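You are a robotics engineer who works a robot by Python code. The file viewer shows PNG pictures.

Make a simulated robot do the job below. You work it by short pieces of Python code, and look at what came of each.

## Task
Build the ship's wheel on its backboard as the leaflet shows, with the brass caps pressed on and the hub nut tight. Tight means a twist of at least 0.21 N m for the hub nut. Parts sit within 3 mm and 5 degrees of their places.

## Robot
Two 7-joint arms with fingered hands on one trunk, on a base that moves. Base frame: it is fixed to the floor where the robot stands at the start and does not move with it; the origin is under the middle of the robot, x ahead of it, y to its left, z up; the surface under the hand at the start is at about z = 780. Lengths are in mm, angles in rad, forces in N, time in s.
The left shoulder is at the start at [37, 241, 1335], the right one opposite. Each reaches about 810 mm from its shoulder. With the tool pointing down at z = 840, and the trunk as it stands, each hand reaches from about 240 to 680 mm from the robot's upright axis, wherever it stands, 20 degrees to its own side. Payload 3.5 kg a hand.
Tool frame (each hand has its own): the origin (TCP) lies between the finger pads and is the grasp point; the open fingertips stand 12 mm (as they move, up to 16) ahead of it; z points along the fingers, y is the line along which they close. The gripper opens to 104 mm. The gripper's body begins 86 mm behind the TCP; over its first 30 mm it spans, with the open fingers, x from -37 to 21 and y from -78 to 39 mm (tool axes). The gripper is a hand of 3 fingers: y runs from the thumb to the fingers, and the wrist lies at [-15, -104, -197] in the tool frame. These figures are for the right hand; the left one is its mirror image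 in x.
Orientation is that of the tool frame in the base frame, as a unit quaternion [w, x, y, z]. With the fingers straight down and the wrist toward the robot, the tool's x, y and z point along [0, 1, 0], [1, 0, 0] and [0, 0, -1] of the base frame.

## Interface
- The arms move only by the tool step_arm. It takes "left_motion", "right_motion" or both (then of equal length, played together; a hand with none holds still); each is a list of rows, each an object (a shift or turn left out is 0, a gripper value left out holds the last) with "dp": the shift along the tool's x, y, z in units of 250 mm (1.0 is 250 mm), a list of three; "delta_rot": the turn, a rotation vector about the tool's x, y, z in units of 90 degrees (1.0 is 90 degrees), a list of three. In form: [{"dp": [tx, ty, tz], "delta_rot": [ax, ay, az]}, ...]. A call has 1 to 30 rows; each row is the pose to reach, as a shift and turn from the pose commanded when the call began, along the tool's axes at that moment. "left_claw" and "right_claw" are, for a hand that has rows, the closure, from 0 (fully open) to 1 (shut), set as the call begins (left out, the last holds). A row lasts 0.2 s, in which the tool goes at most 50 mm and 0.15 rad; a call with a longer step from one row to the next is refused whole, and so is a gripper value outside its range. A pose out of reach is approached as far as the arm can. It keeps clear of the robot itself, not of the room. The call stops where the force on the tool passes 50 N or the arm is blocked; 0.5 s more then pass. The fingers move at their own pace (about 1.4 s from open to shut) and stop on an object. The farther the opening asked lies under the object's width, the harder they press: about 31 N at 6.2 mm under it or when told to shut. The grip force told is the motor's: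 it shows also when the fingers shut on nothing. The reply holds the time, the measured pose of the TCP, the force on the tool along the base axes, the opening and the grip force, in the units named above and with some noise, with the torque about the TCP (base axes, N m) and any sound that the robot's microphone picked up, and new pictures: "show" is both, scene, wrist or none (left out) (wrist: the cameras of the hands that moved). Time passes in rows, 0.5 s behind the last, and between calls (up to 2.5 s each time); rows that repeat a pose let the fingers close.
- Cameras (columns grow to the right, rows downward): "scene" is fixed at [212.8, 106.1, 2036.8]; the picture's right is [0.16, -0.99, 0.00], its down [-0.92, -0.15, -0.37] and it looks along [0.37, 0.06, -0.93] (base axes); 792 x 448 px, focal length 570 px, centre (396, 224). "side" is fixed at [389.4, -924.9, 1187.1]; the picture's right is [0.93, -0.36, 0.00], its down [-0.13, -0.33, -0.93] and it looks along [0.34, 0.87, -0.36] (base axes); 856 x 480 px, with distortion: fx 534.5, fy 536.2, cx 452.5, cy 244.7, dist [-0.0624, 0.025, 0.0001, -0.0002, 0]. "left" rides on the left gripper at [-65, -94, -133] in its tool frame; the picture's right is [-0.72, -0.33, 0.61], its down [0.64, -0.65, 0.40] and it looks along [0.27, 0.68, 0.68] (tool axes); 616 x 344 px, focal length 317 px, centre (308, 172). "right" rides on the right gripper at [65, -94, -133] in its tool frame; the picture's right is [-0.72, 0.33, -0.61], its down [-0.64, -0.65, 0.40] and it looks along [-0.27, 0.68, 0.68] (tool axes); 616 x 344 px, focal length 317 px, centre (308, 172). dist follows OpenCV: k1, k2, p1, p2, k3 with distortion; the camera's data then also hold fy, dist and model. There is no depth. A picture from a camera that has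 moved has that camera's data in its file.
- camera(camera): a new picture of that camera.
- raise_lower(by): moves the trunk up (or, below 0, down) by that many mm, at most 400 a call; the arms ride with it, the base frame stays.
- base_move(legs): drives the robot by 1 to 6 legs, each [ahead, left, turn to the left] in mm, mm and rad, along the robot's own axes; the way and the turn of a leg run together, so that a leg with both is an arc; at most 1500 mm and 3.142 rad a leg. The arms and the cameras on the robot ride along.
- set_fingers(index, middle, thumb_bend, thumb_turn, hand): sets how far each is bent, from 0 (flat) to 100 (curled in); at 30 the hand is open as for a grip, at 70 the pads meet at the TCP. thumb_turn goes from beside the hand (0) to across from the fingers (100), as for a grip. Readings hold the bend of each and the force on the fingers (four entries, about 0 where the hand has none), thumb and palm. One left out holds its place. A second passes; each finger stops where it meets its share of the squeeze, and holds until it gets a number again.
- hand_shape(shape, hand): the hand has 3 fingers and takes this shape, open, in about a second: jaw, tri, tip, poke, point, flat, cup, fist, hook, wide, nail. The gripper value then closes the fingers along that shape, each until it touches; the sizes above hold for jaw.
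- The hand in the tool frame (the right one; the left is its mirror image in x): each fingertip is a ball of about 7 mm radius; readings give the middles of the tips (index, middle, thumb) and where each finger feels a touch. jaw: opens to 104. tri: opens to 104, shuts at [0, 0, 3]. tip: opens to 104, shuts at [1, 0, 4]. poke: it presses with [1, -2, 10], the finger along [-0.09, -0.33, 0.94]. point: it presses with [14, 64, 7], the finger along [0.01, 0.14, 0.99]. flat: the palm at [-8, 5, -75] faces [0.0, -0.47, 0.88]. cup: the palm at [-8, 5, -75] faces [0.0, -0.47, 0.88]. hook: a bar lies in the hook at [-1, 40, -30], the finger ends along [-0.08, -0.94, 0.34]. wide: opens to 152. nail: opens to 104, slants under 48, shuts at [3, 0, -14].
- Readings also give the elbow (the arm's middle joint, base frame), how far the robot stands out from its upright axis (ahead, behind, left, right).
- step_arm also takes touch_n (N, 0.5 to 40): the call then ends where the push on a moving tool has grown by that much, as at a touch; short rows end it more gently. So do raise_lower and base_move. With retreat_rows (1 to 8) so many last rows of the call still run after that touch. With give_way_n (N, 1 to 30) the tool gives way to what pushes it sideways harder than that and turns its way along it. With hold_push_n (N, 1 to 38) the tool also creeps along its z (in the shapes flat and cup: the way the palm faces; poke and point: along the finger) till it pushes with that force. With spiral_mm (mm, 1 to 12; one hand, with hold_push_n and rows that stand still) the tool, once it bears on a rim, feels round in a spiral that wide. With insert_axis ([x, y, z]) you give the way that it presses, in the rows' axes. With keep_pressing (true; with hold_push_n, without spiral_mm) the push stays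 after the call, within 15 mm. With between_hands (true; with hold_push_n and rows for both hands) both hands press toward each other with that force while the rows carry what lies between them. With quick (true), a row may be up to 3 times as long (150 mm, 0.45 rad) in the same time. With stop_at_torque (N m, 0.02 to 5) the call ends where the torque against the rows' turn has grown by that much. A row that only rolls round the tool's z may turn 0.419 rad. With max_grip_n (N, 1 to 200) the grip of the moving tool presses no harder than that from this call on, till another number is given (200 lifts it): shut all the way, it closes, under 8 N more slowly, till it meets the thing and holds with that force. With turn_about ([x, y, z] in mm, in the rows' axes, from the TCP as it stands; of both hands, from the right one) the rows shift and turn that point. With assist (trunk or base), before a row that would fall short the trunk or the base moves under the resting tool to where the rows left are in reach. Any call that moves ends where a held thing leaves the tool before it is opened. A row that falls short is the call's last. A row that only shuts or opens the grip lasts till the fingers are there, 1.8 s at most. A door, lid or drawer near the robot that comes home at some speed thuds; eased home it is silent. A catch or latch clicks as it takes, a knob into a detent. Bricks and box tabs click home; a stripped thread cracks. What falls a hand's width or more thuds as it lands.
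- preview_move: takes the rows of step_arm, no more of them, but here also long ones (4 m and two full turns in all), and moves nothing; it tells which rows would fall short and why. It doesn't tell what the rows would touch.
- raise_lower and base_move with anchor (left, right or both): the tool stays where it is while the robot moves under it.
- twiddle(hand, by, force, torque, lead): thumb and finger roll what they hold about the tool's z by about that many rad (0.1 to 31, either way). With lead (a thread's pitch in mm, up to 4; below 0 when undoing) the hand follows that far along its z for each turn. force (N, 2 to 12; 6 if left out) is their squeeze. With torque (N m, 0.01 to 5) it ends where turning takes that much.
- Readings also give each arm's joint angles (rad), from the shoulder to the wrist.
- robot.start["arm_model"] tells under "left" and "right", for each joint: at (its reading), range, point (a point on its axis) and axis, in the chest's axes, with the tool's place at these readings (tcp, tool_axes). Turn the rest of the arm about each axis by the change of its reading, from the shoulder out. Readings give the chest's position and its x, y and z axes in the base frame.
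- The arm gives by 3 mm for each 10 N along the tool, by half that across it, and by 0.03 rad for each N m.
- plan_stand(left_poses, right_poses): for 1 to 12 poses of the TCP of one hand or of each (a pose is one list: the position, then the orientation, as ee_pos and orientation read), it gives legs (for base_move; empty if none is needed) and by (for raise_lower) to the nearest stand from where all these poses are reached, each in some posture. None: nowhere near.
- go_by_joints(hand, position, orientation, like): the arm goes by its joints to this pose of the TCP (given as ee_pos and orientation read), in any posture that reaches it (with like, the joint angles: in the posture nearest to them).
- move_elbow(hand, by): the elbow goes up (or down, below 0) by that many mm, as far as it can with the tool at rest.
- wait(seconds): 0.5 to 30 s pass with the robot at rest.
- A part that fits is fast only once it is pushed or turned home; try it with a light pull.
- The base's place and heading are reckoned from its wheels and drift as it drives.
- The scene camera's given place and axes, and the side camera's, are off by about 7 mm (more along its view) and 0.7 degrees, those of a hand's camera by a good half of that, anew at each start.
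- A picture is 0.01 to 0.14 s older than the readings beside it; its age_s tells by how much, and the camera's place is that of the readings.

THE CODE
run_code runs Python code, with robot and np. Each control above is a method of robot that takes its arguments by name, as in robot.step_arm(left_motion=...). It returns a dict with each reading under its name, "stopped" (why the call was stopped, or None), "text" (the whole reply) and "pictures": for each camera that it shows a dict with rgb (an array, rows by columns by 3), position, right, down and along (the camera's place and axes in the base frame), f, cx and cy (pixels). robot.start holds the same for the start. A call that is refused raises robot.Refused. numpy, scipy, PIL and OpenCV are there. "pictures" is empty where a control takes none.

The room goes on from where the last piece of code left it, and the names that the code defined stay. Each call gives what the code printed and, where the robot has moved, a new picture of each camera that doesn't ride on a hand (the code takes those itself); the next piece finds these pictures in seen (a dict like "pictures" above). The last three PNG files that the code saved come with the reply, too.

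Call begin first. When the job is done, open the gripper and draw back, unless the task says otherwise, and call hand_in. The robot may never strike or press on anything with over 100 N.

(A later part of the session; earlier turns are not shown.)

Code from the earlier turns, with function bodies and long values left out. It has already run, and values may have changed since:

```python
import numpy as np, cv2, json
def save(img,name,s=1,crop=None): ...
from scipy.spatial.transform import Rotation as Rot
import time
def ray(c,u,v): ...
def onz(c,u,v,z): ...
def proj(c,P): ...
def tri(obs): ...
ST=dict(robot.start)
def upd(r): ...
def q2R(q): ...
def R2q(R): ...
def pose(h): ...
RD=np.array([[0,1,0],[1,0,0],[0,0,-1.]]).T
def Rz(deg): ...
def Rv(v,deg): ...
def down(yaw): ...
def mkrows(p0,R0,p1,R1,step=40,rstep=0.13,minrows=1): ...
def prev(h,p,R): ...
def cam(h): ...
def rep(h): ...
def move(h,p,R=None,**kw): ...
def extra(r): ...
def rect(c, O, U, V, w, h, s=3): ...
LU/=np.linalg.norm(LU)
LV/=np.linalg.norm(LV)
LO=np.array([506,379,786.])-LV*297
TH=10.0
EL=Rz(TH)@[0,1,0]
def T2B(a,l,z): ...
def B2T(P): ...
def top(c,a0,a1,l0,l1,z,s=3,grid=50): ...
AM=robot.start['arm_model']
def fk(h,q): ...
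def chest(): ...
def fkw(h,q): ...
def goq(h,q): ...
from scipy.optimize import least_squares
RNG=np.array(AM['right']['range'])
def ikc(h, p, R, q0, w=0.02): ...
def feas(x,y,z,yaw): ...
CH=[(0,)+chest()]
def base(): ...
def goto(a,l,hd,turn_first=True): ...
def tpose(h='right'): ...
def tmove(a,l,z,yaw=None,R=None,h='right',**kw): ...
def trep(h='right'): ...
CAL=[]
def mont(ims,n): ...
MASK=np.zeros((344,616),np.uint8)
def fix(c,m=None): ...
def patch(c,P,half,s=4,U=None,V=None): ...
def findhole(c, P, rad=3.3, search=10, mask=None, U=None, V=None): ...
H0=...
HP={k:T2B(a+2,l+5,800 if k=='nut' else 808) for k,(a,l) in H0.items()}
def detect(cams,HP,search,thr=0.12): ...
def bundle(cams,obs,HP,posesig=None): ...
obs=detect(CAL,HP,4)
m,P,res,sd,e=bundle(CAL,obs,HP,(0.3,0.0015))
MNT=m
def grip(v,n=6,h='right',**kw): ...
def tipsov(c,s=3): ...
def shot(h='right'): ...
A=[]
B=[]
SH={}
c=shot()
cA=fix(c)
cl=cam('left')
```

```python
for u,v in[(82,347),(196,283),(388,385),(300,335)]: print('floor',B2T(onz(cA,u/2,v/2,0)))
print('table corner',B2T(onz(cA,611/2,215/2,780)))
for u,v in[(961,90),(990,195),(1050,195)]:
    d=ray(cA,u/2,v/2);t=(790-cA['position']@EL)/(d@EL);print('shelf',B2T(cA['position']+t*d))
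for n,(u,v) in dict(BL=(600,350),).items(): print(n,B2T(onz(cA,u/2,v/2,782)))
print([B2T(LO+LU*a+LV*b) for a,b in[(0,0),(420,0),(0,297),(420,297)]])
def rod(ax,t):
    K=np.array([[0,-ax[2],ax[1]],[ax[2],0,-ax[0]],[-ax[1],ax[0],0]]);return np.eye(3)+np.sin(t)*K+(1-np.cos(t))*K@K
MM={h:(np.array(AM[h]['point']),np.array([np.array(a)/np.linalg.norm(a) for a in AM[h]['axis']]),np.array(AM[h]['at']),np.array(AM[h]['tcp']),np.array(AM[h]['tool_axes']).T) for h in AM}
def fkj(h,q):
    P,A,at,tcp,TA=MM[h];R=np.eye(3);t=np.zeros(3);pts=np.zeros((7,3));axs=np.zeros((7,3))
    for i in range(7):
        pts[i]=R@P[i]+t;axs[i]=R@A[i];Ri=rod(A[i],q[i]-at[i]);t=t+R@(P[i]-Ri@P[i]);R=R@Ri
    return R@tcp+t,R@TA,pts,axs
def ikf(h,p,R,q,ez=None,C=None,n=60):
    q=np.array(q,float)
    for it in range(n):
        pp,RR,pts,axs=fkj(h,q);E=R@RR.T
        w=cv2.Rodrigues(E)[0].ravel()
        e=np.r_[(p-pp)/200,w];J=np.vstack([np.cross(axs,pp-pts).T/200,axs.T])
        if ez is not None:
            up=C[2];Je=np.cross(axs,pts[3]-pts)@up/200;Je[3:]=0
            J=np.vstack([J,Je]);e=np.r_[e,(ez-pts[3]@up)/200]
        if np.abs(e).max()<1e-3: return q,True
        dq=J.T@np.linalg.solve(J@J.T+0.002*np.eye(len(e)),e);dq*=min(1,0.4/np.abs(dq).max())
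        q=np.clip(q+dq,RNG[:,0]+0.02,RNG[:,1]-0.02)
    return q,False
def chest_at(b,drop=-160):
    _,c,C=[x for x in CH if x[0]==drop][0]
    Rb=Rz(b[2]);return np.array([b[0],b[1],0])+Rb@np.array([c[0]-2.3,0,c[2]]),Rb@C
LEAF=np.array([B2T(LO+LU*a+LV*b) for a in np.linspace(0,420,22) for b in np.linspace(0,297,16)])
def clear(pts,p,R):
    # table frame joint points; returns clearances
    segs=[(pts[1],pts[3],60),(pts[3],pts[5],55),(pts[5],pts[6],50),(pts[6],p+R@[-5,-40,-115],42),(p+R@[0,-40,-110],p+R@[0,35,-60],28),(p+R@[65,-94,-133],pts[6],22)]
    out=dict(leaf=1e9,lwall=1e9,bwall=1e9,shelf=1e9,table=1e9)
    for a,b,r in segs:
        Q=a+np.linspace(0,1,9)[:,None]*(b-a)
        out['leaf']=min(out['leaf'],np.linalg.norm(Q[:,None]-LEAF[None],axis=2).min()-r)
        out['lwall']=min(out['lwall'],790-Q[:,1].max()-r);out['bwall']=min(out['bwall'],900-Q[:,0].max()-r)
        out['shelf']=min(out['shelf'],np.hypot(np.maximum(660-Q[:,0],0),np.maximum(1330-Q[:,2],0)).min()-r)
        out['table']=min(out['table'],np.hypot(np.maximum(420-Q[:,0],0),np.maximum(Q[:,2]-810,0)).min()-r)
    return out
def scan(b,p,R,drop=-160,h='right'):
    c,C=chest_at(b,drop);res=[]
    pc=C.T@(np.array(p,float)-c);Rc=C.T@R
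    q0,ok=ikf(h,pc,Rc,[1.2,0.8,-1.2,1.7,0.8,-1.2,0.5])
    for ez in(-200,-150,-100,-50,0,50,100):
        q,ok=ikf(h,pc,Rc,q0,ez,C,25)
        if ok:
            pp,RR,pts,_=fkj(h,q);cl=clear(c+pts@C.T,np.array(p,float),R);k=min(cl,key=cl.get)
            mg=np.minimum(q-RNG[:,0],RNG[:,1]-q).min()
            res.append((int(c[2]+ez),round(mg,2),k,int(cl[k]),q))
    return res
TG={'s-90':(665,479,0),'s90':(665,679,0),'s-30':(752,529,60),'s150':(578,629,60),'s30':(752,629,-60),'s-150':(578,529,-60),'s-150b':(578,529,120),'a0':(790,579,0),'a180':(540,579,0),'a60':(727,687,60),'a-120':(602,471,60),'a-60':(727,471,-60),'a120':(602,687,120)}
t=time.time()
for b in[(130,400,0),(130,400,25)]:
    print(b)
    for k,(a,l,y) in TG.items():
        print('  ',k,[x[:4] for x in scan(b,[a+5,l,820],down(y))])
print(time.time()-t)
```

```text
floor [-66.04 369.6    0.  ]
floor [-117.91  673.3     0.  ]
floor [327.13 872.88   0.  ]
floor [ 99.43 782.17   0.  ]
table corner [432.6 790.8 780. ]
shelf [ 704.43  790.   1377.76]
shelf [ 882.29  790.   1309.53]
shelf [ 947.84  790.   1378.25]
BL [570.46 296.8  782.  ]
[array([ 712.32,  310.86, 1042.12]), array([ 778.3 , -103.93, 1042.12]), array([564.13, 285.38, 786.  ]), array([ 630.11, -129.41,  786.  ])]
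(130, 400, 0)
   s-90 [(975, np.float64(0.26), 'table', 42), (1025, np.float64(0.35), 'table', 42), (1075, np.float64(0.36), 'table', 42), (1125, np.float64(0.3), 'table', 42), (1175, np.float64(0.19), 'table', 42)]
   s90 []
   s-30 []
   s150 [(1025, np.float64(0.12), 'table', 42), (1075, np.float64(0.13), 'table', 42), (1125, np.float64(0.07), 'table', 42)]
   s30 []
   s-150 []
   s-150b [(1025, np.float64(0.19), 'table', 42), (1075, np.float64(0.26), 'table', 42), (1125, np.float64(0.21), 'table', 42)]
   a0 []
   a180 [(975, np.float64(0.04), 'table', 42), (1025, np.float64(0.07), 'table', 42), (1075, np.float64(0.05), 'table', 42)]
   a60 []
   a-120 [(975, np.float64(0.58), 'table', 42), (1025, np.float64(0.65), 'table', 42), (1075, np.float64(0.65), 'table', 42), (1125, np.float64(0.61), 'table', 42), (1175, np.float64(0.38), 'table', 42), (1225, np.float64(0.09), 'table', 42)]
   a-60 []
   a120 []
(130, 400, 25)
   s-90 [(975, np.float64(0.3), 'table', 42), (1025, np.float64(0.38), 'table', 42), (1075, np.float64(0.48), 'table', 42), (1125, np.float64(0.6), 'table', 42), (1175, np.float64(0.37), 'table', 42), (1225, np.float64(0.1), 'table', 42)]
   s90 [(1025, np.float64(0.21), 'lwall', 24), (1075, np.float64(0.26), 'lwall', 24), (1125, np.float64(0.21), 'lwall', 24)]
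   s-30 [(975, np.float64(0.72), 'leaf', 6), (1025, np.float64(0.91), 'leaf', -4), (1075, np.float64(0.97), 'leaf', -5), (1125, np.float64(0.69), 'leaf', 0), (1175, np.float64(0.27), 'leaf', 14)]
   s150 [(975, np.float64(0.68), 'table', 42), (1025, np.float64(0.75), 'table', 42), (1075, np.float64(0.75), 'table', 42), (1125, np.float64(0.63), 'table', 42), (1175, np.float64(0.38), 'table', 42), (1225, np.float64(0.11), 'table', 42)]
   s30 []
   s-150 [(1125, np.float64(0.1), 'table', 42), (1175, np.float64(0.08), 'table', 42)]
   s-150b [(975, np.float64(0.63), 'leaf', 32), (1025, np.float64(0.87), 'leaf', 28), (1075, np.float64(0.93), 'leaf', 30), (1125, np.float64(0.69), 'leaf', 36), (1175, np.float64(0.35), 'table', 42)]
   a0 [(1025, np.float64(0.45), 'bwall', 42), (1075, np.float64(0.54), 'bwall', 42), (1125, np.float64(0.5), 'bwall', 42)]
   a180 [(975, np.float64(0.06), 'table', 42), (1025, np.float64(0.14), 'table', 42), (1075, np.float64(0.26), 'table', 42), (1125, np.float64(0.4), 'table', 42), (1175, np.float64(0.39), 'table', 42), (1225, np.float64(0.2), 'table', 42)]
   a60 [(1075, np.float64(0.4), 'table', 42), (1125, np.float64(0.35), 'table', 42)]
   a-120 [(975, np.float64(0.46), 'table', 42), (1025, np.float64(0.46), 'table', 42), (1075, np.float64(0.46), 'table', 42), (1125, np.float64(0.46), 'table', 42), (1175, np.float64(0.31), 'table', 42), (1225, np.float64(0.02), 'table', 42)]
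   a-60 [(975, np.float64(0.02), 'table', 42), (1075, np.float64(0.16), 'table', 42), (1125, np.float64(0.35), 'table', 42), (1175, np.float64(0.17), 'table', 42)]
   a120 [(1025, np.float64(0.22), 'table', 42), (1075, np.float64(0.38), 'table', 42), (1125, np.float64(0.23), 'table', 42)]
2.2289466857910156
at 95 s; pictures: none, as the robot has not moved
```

```python
tmove(560,-420,1050,20);trep()
print(proj(seen['side'],T2B(-66,370,0)),ST['left_joint angles'],B2T(ST['left_ee_pos']))
goq('left',[-0.7,0.3,0,2.0,0,-0.6,0]);trep('left')
p,R=tpose('left')
tmove(330,150,760,R=Rz(75)@Rv([0,1,0],-10)@RD,h='left');trep('left');print(ST['left_joint angles'])
cl=cam('left');save(cl,'a.png',2)
```

```text
p [ 557.91 -420.77 1048.8 ] yaw 19.7 z [ 0. -0. -1.] F [0.48 0.42 0.7 ] T [ 0.02  0.03 -0.01] open 102.7 grip 0.0 elb [ 319. -683. 1154.]
[[ 93.7  529.96]] [-0.475, 0.145, 0.005, 1.314, -0.065, -0.14, 0.059] [281.31 134.39 477.2 ]
 [-0.698, 0.309, -0.01, 1.998, -0.016, -0.602, 0.024] [518.0, 240.0, 392.0, 586.0]
p [319.15 137.67 613.2 ] yaw -11.8 z [-0.07  0.22 -0.97] F [ 0.31 -0.56  0.2 ] T [ 0.    0.01 -0.02] open 31.0 grip 0.1 elb [ -3. 161. 964.]
p [328.15 151.82 761.  ] yaw 75.2 z [ 0.04  0.16 -0.99] F [0.21 0.06 0.5 ] T [ 0.01 -0.    0.  ] open 31.0 grip 0.1 elb [ 13. 116. 933.]
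[-0.579, 0.183, -0.293, 2.44, -0.888, -1.705, 1.534]
at 104 s; pictures: scene, side, a.png
```

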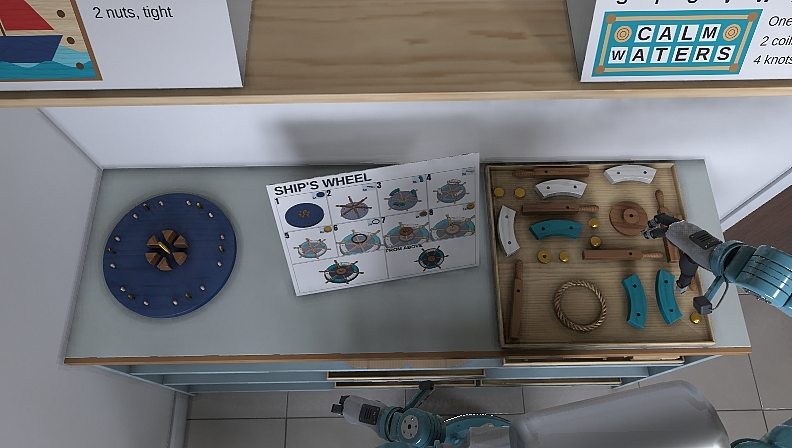

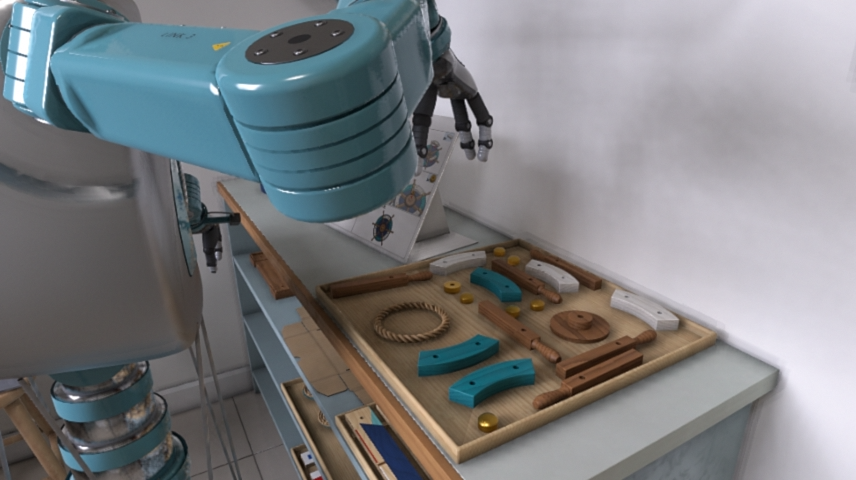

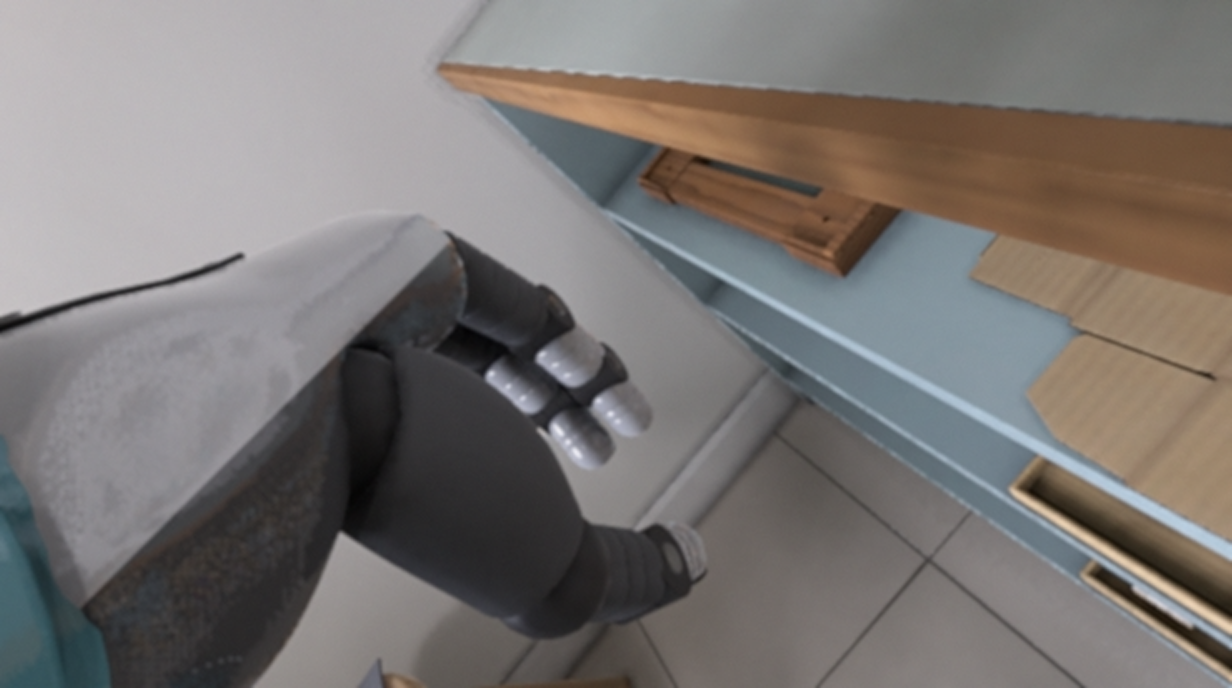

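```python
Rg=Rz(125)@Rv([0,1,0],-25)@RD
p0,R0=pose('left');print(prev('left',T2B(250,250,830),Rz(TH)@Rg))
tmove(250,250,830,R=Rg,h='left');trep('left');print(ST['left_joint angles'])
cl=cam('left');save(cl,'a.png',2)
def floorview(c,z=0): return top(c,-500,500,0,900,z,1,100)
save(np.hstack([floorview(cl),floorview(cA)]),'b.png',0.8)
```

```text
left hand would fall short: row 4, 5 (row 4: the arm would meet the robot's body; short by 4.0 mm and 0.017 rad; another posture of the arm reaches the last pose; with assist the robot looks for a place from which the rows are in reach)
left fingertips at the last pose, as now bent (base frame): [[193.0, 309.0, 835.0], [181.0, 297.0, 835.0], [218.0, 275.0, 816.0]]
SHORT left 34.0 mm 12.0 deg left hand out of reach, approached as far as the arm can: row 6 (row 6: the arm would meet the robot's body; short by 13.0 mm and 0.087 rad) | left joints allow a turn about the tool's z of: [0.175, 0.0]
p [268.77 226.27 814.6 ] yaw 113.0 z [-0.16  0.33 -0.93] F [ 0.1  -0.02 -1.  ] T [ 0.01 -0.    0.01] open 31.0 grip 0.1 elb [ 52.  50. 906.]
[-0.431, -0.07, 0.014, 2.454, -1.15, -2.019, 1.466]
at 106 s; pictures: scene, side, a.png, b.png
```

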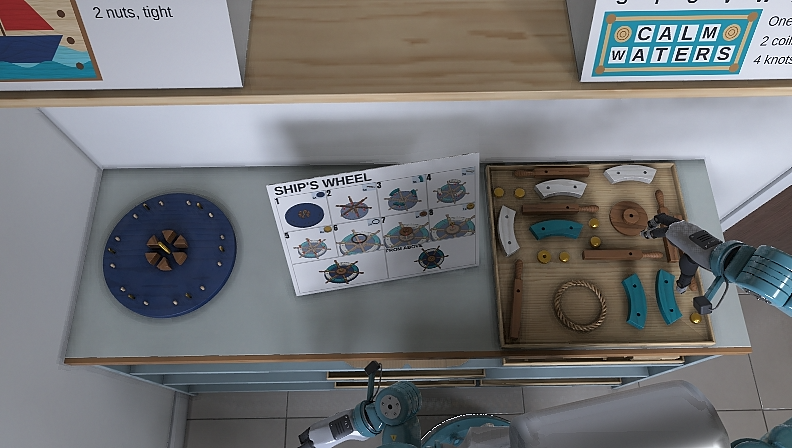

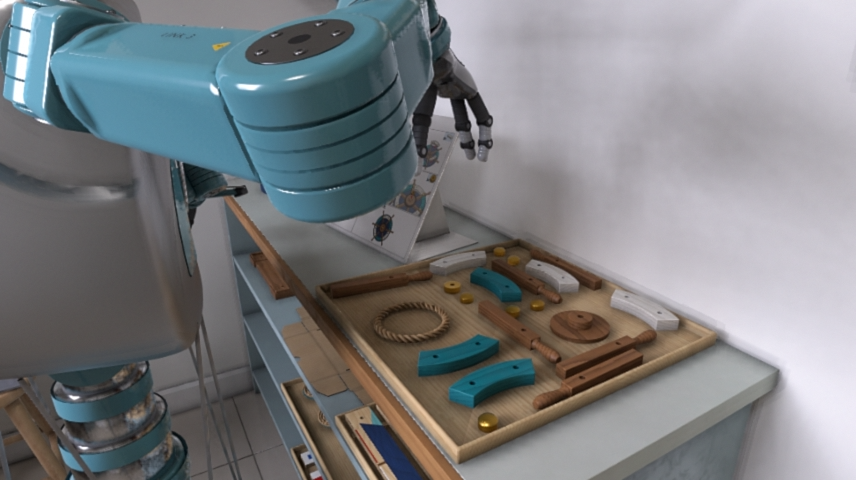

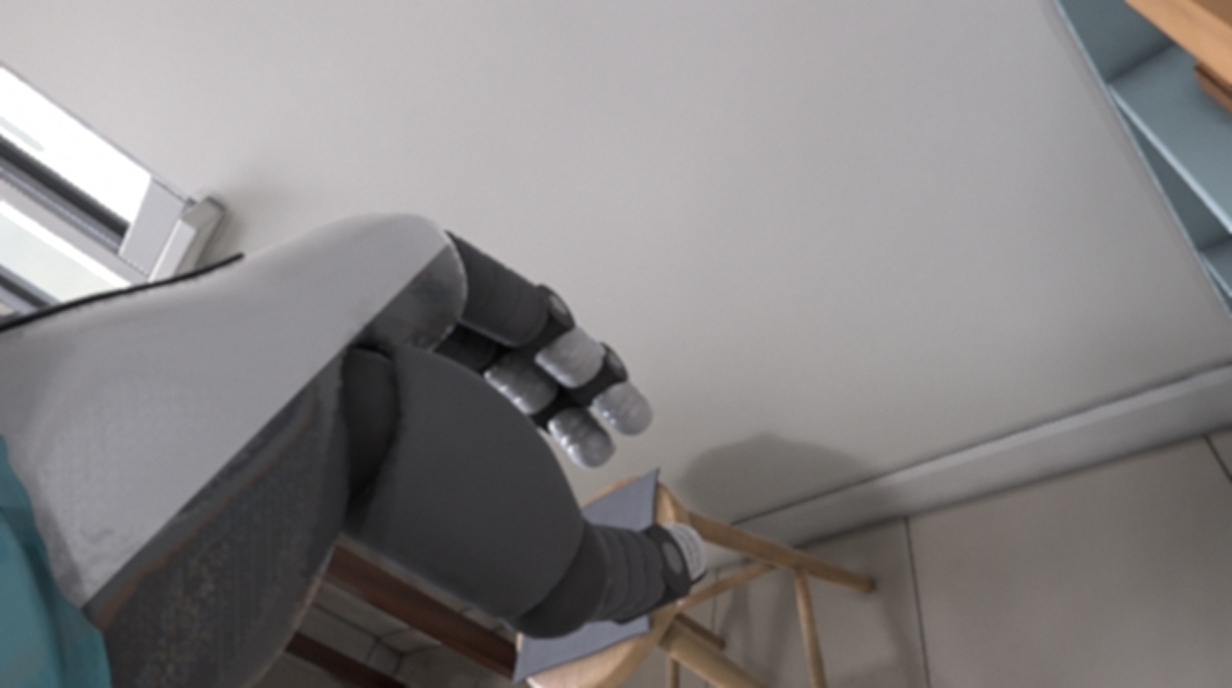

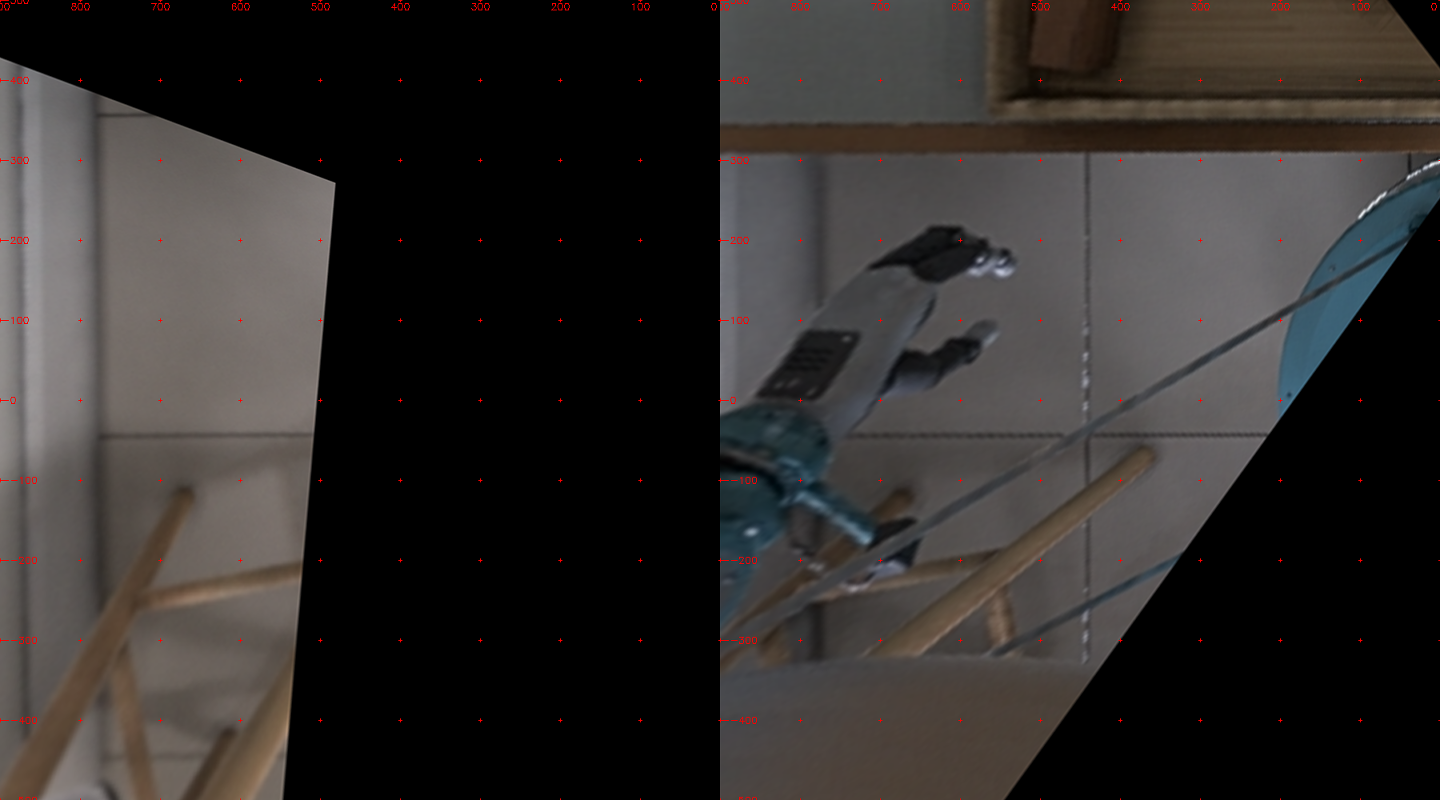

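```python
tmove(328,152,780,R=Rz(60)@RD,h='left')
tmove(340,130,860,R=Rz(10)@RD,h='left');trep('left');print(ST['left_joint angles'])
def clear(pts,p,R,h='left'):
    sx=1 if h=='right' else -1
    segs=[(pts[1],pts[3],60),(pts[3],pts[5],55),(pts[5],pts[6],50),(pts[6],p+R@[-5*sx,-40,-115],42),(p+R@[0,-40,-110],p+R@[0,30,-65],20),(p+R@[65*sx,-94,-133],pts[6],22)]
    out=dict(leaf=1e9,lwall=1e9,bwall=1e9,shelf=1e9,table=1e9)
    for j,(a,b,r) in enumerate(segs):
        Q=a+np.linspace(0,1,9)[:,None]*(b-a)
        out['leaf']=min(out['leaf'],np.linalg.norm(Q[:,None]-LEAF[None],axis=2).min()-r)
        out['lwall']=min(out['lwall'],790-Q[:,1].max()-r);out['bwall']=min(out['bwall'],900-Q[:,0].max()-r)
        out['shelf']=min(out['shelf'],np.hypot(np.maximum(690-Q[:,0],0),np.maximum(1330-Q[:,2],0)).min()-r)
        if j!=4: out['table']=min(out['table'],np.hypot(np.maximum(425-Q[:,0],0),np.maximum(Q[:,2]-805,0)).min()-r)
    return out
LEAF=LEAF+[6,11,-4]
def scan(b,p,R,drop=-160,h='left'):
    c,C=chest_at(b,drop);res=[]
    pc=C.T@(np.array(p,float)-c);Rc=C.T@R
    for seed in([1.2,0.8,-1.2,1.7,0.8,-1.2,0.5],[1.0,0.8,-0.8,1.5,-0.8,-1.2,2]):
        q0,ok=ikf(h,pc,Rc,seed)
        if ok: break
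    if not ok: return res
    for ez in(-200,-150,-100,-50,0,50,100):
        q,ok=ikf(h,pc,Rc,q0,ez,C,25)
        if ok:
            pp,RR,pts,_=fkj(h,q);cl=clear(c+pts@C.T,np.array(p,float),R,h);k=min(cl,key=cl.get)
            mg=np.minimum(q-RNG[:,0],RNG[:,1]-q).min()
            res.append((int(c[2]+ez),round(float(mg),2),k,int(cl[k]),q))
    return res
def summ(res):
    if not res: return '-'
    b=max(res,key=lambda x:x[1]);w=min(res,key=lambda x:x[3])
    return 'ez%d m%.2f q4=%.1f %s%d (worst %s%d)'%(b[0],b[1],b[4][3],b[2],b[3],w[2],w[3])
TG={'s-90':(665,479,0),'s90':(665,679,0),'s-30':(752,529,60),'s150':(578,629,60),'s30':(752,629,-60),'s-150':(578,529,-60),'a0':(790,579,0),'a180':(540,579,0),'a60':(727,687,60),'a-120':(602,471,-120),'a-120b':(602,471,60),'a-60':(727,471,-60),'a120':(602,687,120)}
for b,dr in[((135,150,0),-160),((135,150,0),-240),((135,150,-20),-160),((135,150,-20),-240)]:
    print(b,dr)
    for k,(a,l,y) in TG.items():
        print('  ',k,summ(scan(b,[a+5,l+8,815],down(y),dr)))
```

```text
SHORT left 73.1 mm 42.4 deg left hand out of reach, approached as far as the arm can: row 3 (row 3: joint 4 at its end (1 is at the shoulder); short by 11.0 mm and 0.122 rad) | left joints allow a turn about the tool's z of: [0.0, 0.0]
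SHORT left 110.2 mm 89.5 deg left hand out of reach, approached as far as the arm can: row 1 (row 1: joint 4 at its end (1 is at the shoulder); short by 8.0 mm and 0.105 rad) | left joints allow a turn about the tool's z of: [0.0, -0.175]
p [285.9  206.49 802.  ] yaw 97.8 z [-0.09  0.27 -0.96] F [-0.12 -0.08  0.1 ] T [-0.01 -0.02 -0.01] open 31.0 grip 0.1 elb [ 27.  66. 920.]
[-0.525, -0.014, -0.079, 2.512, -1.037, -1.904, 1.426]
(135, 150, 0) -160
   s-90 ez975 m0.72 q4=1.8 table83 (worst lwall79)
   s90 ez1075 m1.24 q4=1.3 lwall32 (worst lwall32)
   s-30 ez1125 m0.68 q4=1.2 leaf80 (worst leaf80)
   s150 ez1125 m0.62 q4=1.9 lwall52 (worst lwall52)
   s30 -
   s-150 ez1075 m0.91 q4=1.6 lwall60 (worst lwall52)
   a0 ez1025 m0.83 q4=0.9 bwall55 (worst bwall55)
   a180 ez975 m0.47 q4=2.0 table83 (worst lwall37)
   a60 ez1075 m0.86 q4=1.0 lwall49 (worst lwall49)
   a-120 ez1125 m0.59 q4=1.1 table83 (worst table83)
   a-120b ez1125 m0.42 q4=2.0 leaf47 (worst leaf47)
   a-60 ez1075 m0.90 q4=0.9 table83 (worst table83)
   a120 ez1125 m0.39 q4=1.2 lwall49 (worst lwall49)
(135, 150, 0) -240
   s-90 ez894 m0.49 q4=2.0 table67 (worst lwall60)
   s90 ez1044 m0.99 q4=1.5 lwall32 (worst lwall32)
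   s-30 ez1094 m0.61 q4=1.5 leaf80 (worst table29)
   s150 ez1044 m0.40 q4=2.1 lwall42 (worst lwall40)
   s30 -
   s-150 ez994 m0.69 q4=1.8 lwall53 (worst lwall40)
   a0 ez1044 m1.17 q4=1.2 bwall55 (worst bwall55)
   a180 ez1044 m0.27 q4=2.2 lwall46 (worst lwall40)
   a60 ez1044 m0.70 q4=1.3 lwall49 (worst table29)
   a-120 ez1094 m0.55 q4=1.4 table83 (worst table83)
   a-120b -
   a-60 ez1044 m0.91 q4=1.3 table83 (worst table79)
   a120 -
(135, 150, -20) -160
   s-90 ez1175 m0.49 q4=2.0 table83 (worst table83)
   s90 ez1225 m0.73 q4=1.4 lwall32 (worst lwall32)
   s-30 ez1125 m0.68 q4=1.6 leaf80 (worst leaf80)
   s150 ez1175 m0.45 q4=2.1 lwall76 (worst lwall76)
   s30 -
   s-150 ez1175 m0.52 q4=1.8 lwall77 (worst lwall77)
   a0 ez1075 m1.22 q4=1.3 bwall55 (worst bwall55)
   a180 ez1225 m0.40 q4=2.1 lwall81 (worst lwall81)
   a60 ez1125 m0.98 q4=1.3 lwall49 (worst lwall49)
   a-120 ez1125 m0.65 q4=1.5 table83 (worst table83)
   a-120b ez1125 m0.28 q4=2.2 leaf47 (worst leaf47)
   a-60 ez1075 m1.00 q4=1.3 table83 (worst table83)
   a120 ez1175 m0.49 q4=1.5 lwall49 (worst lwall49)
(135, 150, -20) -240
   s-90 ez994 m0.29 q4=2.2 table83 (worst table71)
   s90 ez1194 m0.52 q4=1.6 lwall32 (worst lwall32)
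   s-30 ez1044 m0.43 q4=1.8 leaf80 (worst table29)
   s150 ez1044 m0.28 q4=2.2 table83 (worst table83)
   s30 ez1044 m0.56 q4=0.6 lwall0 (worst lwall0)
   s-150 ez1144 m0.46 q4=1.9 table83 (worst table81)
   a0 ez1094 m0.92 q4=1.5 bwall55 (worst bwall55)
   a180 ez1194 m0.18 q4=2.3 table83 (worst table83)
   a60 ez1094 m0.84 q4=1.6 lwall49 (worst lwall49)
   a-120 ez1094 m0.58 q4=1.7 table83 (worst table83)
   a-120b ez1044 m0.05 q4=2.5 leaf47 (worst leaf47)
   a-60 ez1094 m0.65 q4=1.6 table83 (worst table83)
   a120 ez1194 m0.51 q4=1.7 lwall49 (worst lwall49)
at 107 s; pictures: scene, side
```

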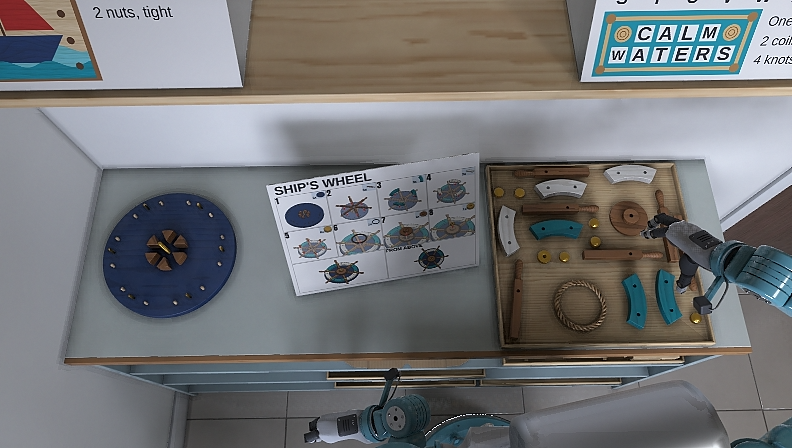

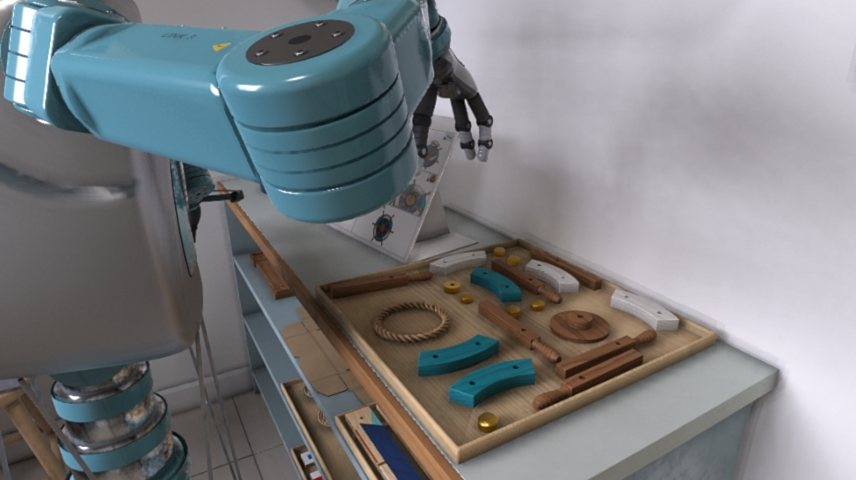

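```python
tmove(340,250,860,h='left')
tmove(430,230,940,R=Rz(50)@RD,h='left')
tmove(560,100,1000,R=Rz(0)@RD,h='left');trep('left');print(ST['left_joint angles'])
tmove(520,-600,1020,R=Rz(-20)@RD)
tmove(400,-720,980,R=Rz(-100)@Rv([0,1,0],-10)@RD);trep();print(ST['right_joint angles'])
c=fix(shot());save(c,'a.png',1.5)
save(top(c,-500,700,-1800,-600,0,0.7,100),'b.png')
```

```text
SHORT left 80.8 mm 0.2 deg left hand out of reach, approached as far as the arm can: row 1 (row 1: joint 4 at its end (1 is at the shoulder); short by 21.0 mm and 0.0 rad) | left joints allow a turn about the tool's z of: [0.0, -0.175]
SHORT left 190.4 mm 50.4 deg left hand out of reach, approached as far as the arm can: row 1 (row 1: joint 4 at its end (1 is at the shoulder); short by 26.0 mm and 0.122 rad) | left joints allow a turn about the tool's z of: [0.0, -0.175]
SHORT left 342.2 mm 98.4 deg left hand out of reach, approached as far as the arm can: row 1 (row 1: joint 4 at its end (1 is at the shoulder); short by 22.0 mm and 0.105 rad) | left joints allow a turn about the tool's z of: [0.0, -0.175]
p [298.14 209.11 808.6 ] yaw 96.8 z [-0.09  0.27 -0.96] F [ 0.67 -0.83 -0.2 ] T [-0.04 -0.03  0.  ] open 31.0 grip 0.0 elb [ 42.  65. 911.]
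[-0.473, -0.005, -0.066, 2.51, -1.037, -1.927, 1.365]
p [ 399.19 -717.42  980.5 ] yaw -100.2 z [-0.03 -0.17 -0.98] F [-0.6 -0.5  0. ] T [0.   0.   0.04] open 102.7 grip 0.0 elb [ 166. -714. 1206.]
[1.148, 1.791, -1.131, 2.365, 0.962, -1.97, 2.276]
at 113 s; pictures: scene, side, a.png, b.png
```

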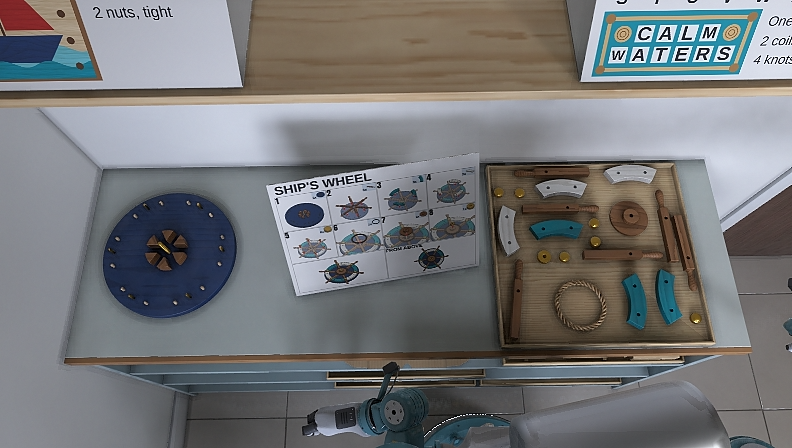

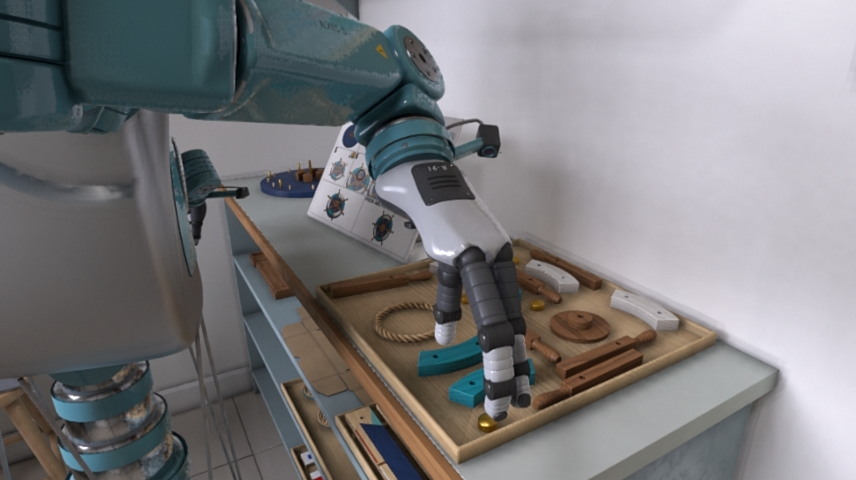

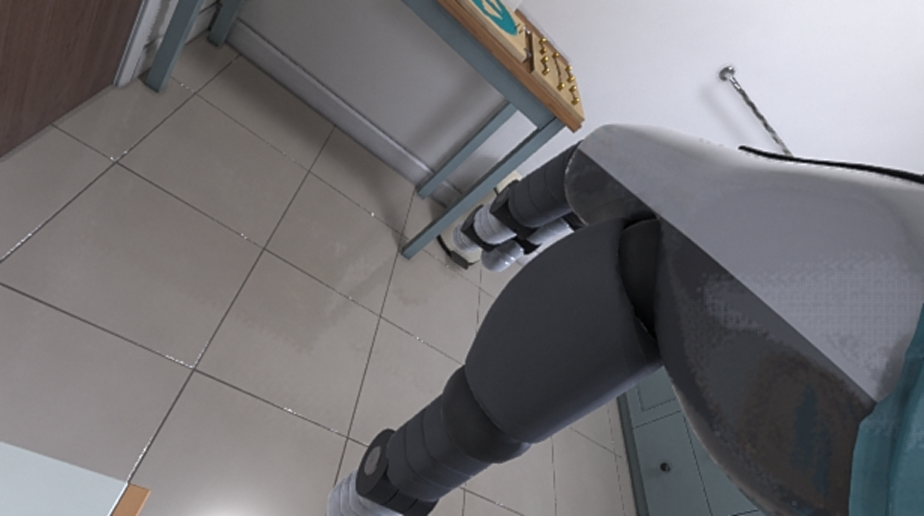

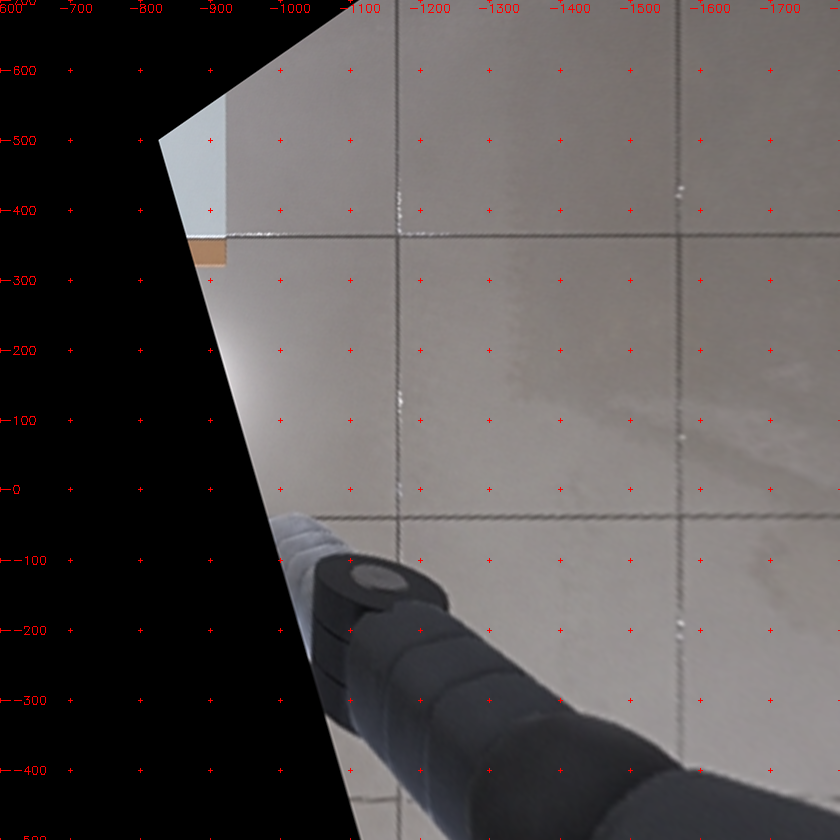

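```python
class Halt(Exception): pass
_mv=move
def move(h,p,R=None,soft=False,**kw):
    p0,R0=pose(h);R=R0 if R is None else R
    r=_mv(h,p,R,**kw)
    if not soft and 'touch_n' not in kw and 'hold_push_n' not in kw:
        p1,R1=pose(h)
        if r['stopped'] or np.linalg.norm(p1-p)>6 or np.degrees(Rot.from_matrix(R1.T@R).magnitude())>3: raise Halt('move failed')
    return r
tmove(300,340,810,h='left')
tmove(340,400,920,R=Rz(60)@RD,h='left');trep('left')
tmove(520,300,1000,R=Rz(20)@RD,h='left')
tmove(580,70,1000,R=Rz(0)@RD,h='left');trep('left');print(ST['left_joint angles'])
tmove(430,-700,950,R=Rz(-30)@RD);trep()
print(ST['right_joint angles'])
for q in([-0.4,0.5,0,2.0,0,-0.8,0],[-0.55,0.15,0,1.3,0,-0.2,0]): print(B2T(fkw('right',q)[0]))
```

```text
p [341.65 398.83 919.5 ] yaw 59.9 z [-0. -0. -1.] F [ 0.72 -0.53  0.  ] T [-0.01 -0.02 -0.02] open 31.0 grip 0.1 elb [ 45. 243. 972.]
p [ 580.7    70.13 1000.2 ] yaw -0.0 z [ 0.  0. -1.] F [-0.25 -0.87  0.1 ] T [-0.03 -0.05 -0.01] open 31.0 grip 0.1 elb [ 334.  298. 1314.]
[-0.515, 2.232, 0.606, 2.33, 1.103, -0.927, 1.501]
p [ 429.57 -701.15  949.  ] yaw -30.2 z [ 0.  0. -1.] F [ 0.08 -0.72  0.7 ] T [0.01 0.04 0.02] open 102.7 grip 0.1 elb [  80. -677. 1261.]
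[1.094, 2.169, -1.323, 2.311, 1.009, -0.709, 1.093]
[ 453.14 -555.16  665.59]
[ 207.24 -477.53  460.85]
at 122 s; pictures: scene, side
```

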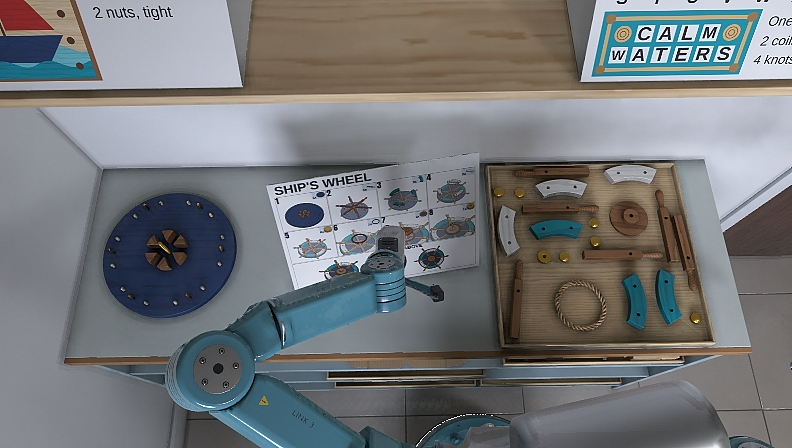

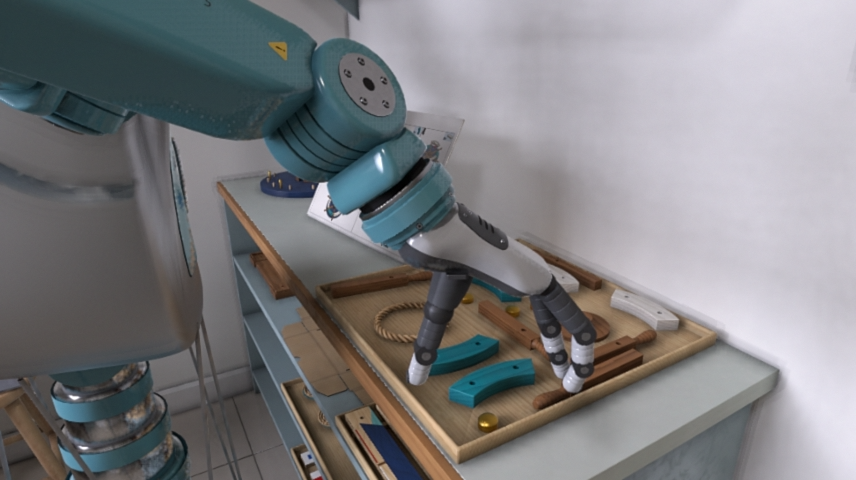

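```python
goto(120,-600,0);trep('left');trep('right')
grip(0.7,4)
goq('right',[-0.3,0.6,0,2.0,0,-0.8,0]);goq('right',[-0.55,0.15,0,1.3,0,-0.2,0]);trep('right')
r=upd(robot.move_elbow(hand='left',by=-170));trep('left');print(ST['left_joint angles'])
grip(0.0,6,'left')
tmove(600,-330,900,0,h='left');c=shot('left');save(c,'a.png',2)
```

```text
base [ 118.45 -599.17    0.14] None 
p [ 586.56 -361.95  999.5 ] yaw -0.0 z [ 0.01  0.   -1.  ] F [0.17 0.98 0.7 ] T [-0.01 -0.01  0.  ] open 31.0 grip 0.1 elb [ 341. -132. 1312.]
p [  435.17 -1132.98   949.7 ] yaw -30.2 z [-0.  0. -1.] F [-0.65  0.32  0.1 ] T [-0.05  0.01  0.02] open 102.7 grip 0.0 elb [   83. -1109.  1262.]
 [-0.302, 0.602, 0.002, 1.997, 0.005, -0.794, -0.002] [521.0, 240.0, 543.0, 481.0]
 [-0.552, 0.155, -0.007, 1.302, -0.03, -0.202, 0.035] [521.0, 240.0, 543.0, 347.0]
p [ 211.01 -909.86  462.2 ] yaw 3.8 z [-0.24 -0.13 -0.96] F [ 0.43 -0.99 -0.2 ] T [-0.    0.04  0.  ] open 31.0 grip 0.0 elb [  25. -889.  927.]
p [ 586.87 -361.91  999.8 ] yaw -0.0 z [ 0.  0. -1.] F [-0.08  0.12 -0.4 ] T [-0.02  0.    0.05] open 31.0 grip 0.1 elb [ 348. -102. 1205.]
[-1.148, 2.002, 1.367, 2.33, 1.059, -1.299, 1.279]
at 138 s; pictures: scene, side, a.png
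```

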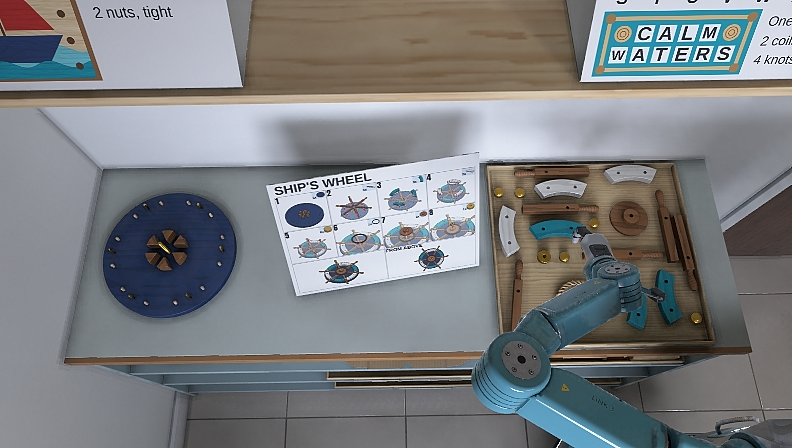

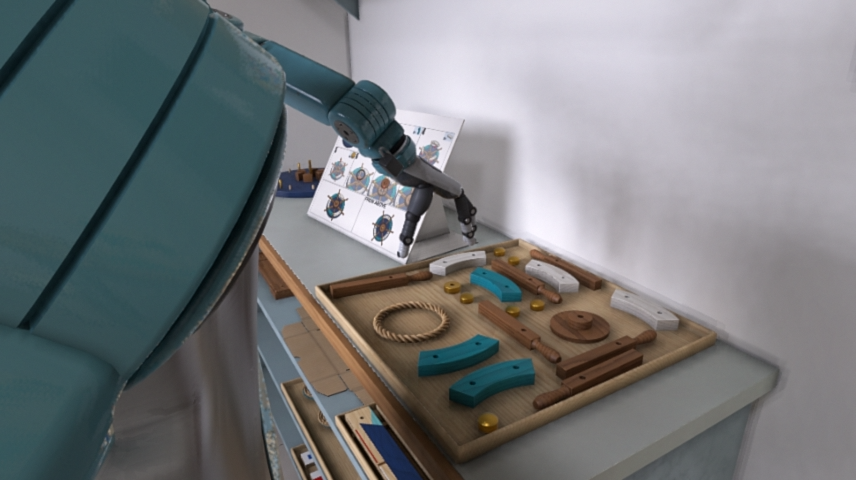

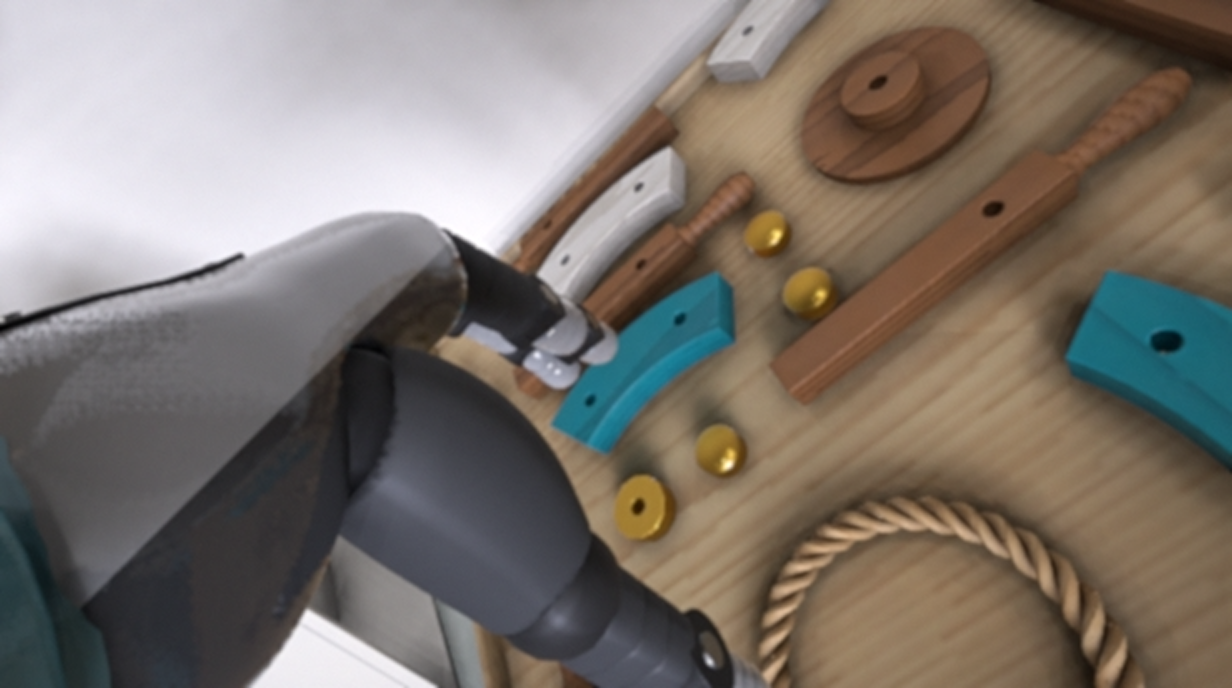

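```python
tmove(600,-420,1020,0,h='left')
def ik_now(h,P,R,ez=None,seed=None):
    c,C=chest();seed=ST[h+'_joint angles'] if seed is None else seed
    return ikf(h,C.T@(P-c),C.T@R,seed,None if ez is None else ez-c[2],C)
p,R=pose('left');q,ok=ik_now('left',p,R,1120,[1.2,0.9,-1,2.2,0.8,-1.6,1]);print(q,ok,ST['left_joint angles'])
r=upd(robot.go_by_joints(hand='left',position=p.tolist(),orientation=R2q(R),like=q.tolist()));print(extra(r),ST['left_joint angles']);trep('left')
CALL=[]
for a,l,z,yaw,tilt in[(600,-330,900,0,0),(680,-300,880,0,0),(740,-280,880,0,15),(680,-420,890,35,0),(620,-400,900,45,0),(650,-480,880,0,-15),(700,-450,890,-20,0),(660,-380,880,-45,0),(680,-420,890,-75,0),(600,-480,890,-90,0),(560,-400,900,-60,0),(620,-330,920,-30,-20),(620,-280,900,-10,25)]:
    R=Rz(yaw)@Rv([0,1,0],-tilt)@RD
    r=tmove(a,l,z,R=R,hold=3,h='left');CALL.append(shot('left'));print(B2T(ST['left_elbow']).round(),ST['left_joint angles'],tpose('left')[0])
```

```text
[ 1.42  0.84 -1.04  2.25  0.96 -1.74  1.2 ] True [-0.756, 2.325, 0.988, 2.251, 1.192, -1.131, 1.525]
 [1.457, 0.85, -1.087, 2.25, 0.969, -1.716, 1.218]
p [ 600.4  -419.94 1020.9 ] yaw 0.5 z [ 0. -0. -1.] F [ 0.86 -0.86  0.3 ] T [ 0.02 -0.   -0.02] open 97.3 grip 0.0 elb [ 414. -152. 1129.]
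[ 324.  -97. 1101.] [1.147, 1.182, -1.189, 2.224, 0.744, -1.239, 1.1] [ 599.99 -330.71  898.1 ]
[ 354. -114. 1091.] [1.176, 1.052, -1.175, 1.857, 0.81, -1.108, 0.871] [ 679.48 -299.13  882.2 ]
[ 352. -117. 1077.] [1.105, 1.026, -1.166, 1.728, 0.532, -0.826, 0.969] [ 741.89 -280.9   879.6 ]
[ 437. -233. 1040.] [1.178, 0.534, -1.136, 1.792, 0.478, -1.833, 1.56] [ 678.8  -418.73  890.9 ]
[ 436. -203. 1056.] [1.232, 0.639, -1.246, 2.021, 0.597, -2.009, 1.878] [ 619.84 -400.11  899.8 ]
[ 454. -230. 1072.] [1.33, 0.553, -1.286, 1.73, 0.911, -1.513, 1.101] [ 649.06 -480.3   878.9 ]
[ 429. -187. 1077.] [1.299, 0.716, -1.264, 1.749, 0.85, -1.124, 0.705] [ 702.02 -451.16  892.4 ]
[ 376. -127. 1095.] [1.25, 0.981, -1.246, 1.761, 1.339, -0.909, -0.056] [ 657.7  -379.47  878.1 ]
[ 425. -175. 1088.] [1.326, 0.75, -1.213, 1.415, 1.723, -1.119, -0.799] [ 680.32 -419.92  891.1 ]
[ 419. -175. 1081.] [1.299, 0.766, -1.26, 1.716, 1.693, -1.121, -0.761] [ 599.77 -478.21  888.1 ]
[ 330.  -96. 1111.] [1.208, 1.157, -1.225, 2.117, 1.422, -0.922, -0.147] [ 558.42 -401.77  901.9 ]
[ 384. -128. 1123.] [1.421, 0.984, -1.269, 1.787, 1.346, -1.361, 0.255] [ 620.98 -330.86  919.1 ]
[ 245.  -69. 1132.] [0.86, 1.463, -1.187, 2.211, 0.031, -0.586, 1.419] [ 620.82 -279.35  901.1 ]
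at 170 s; pictures: scene, side
```

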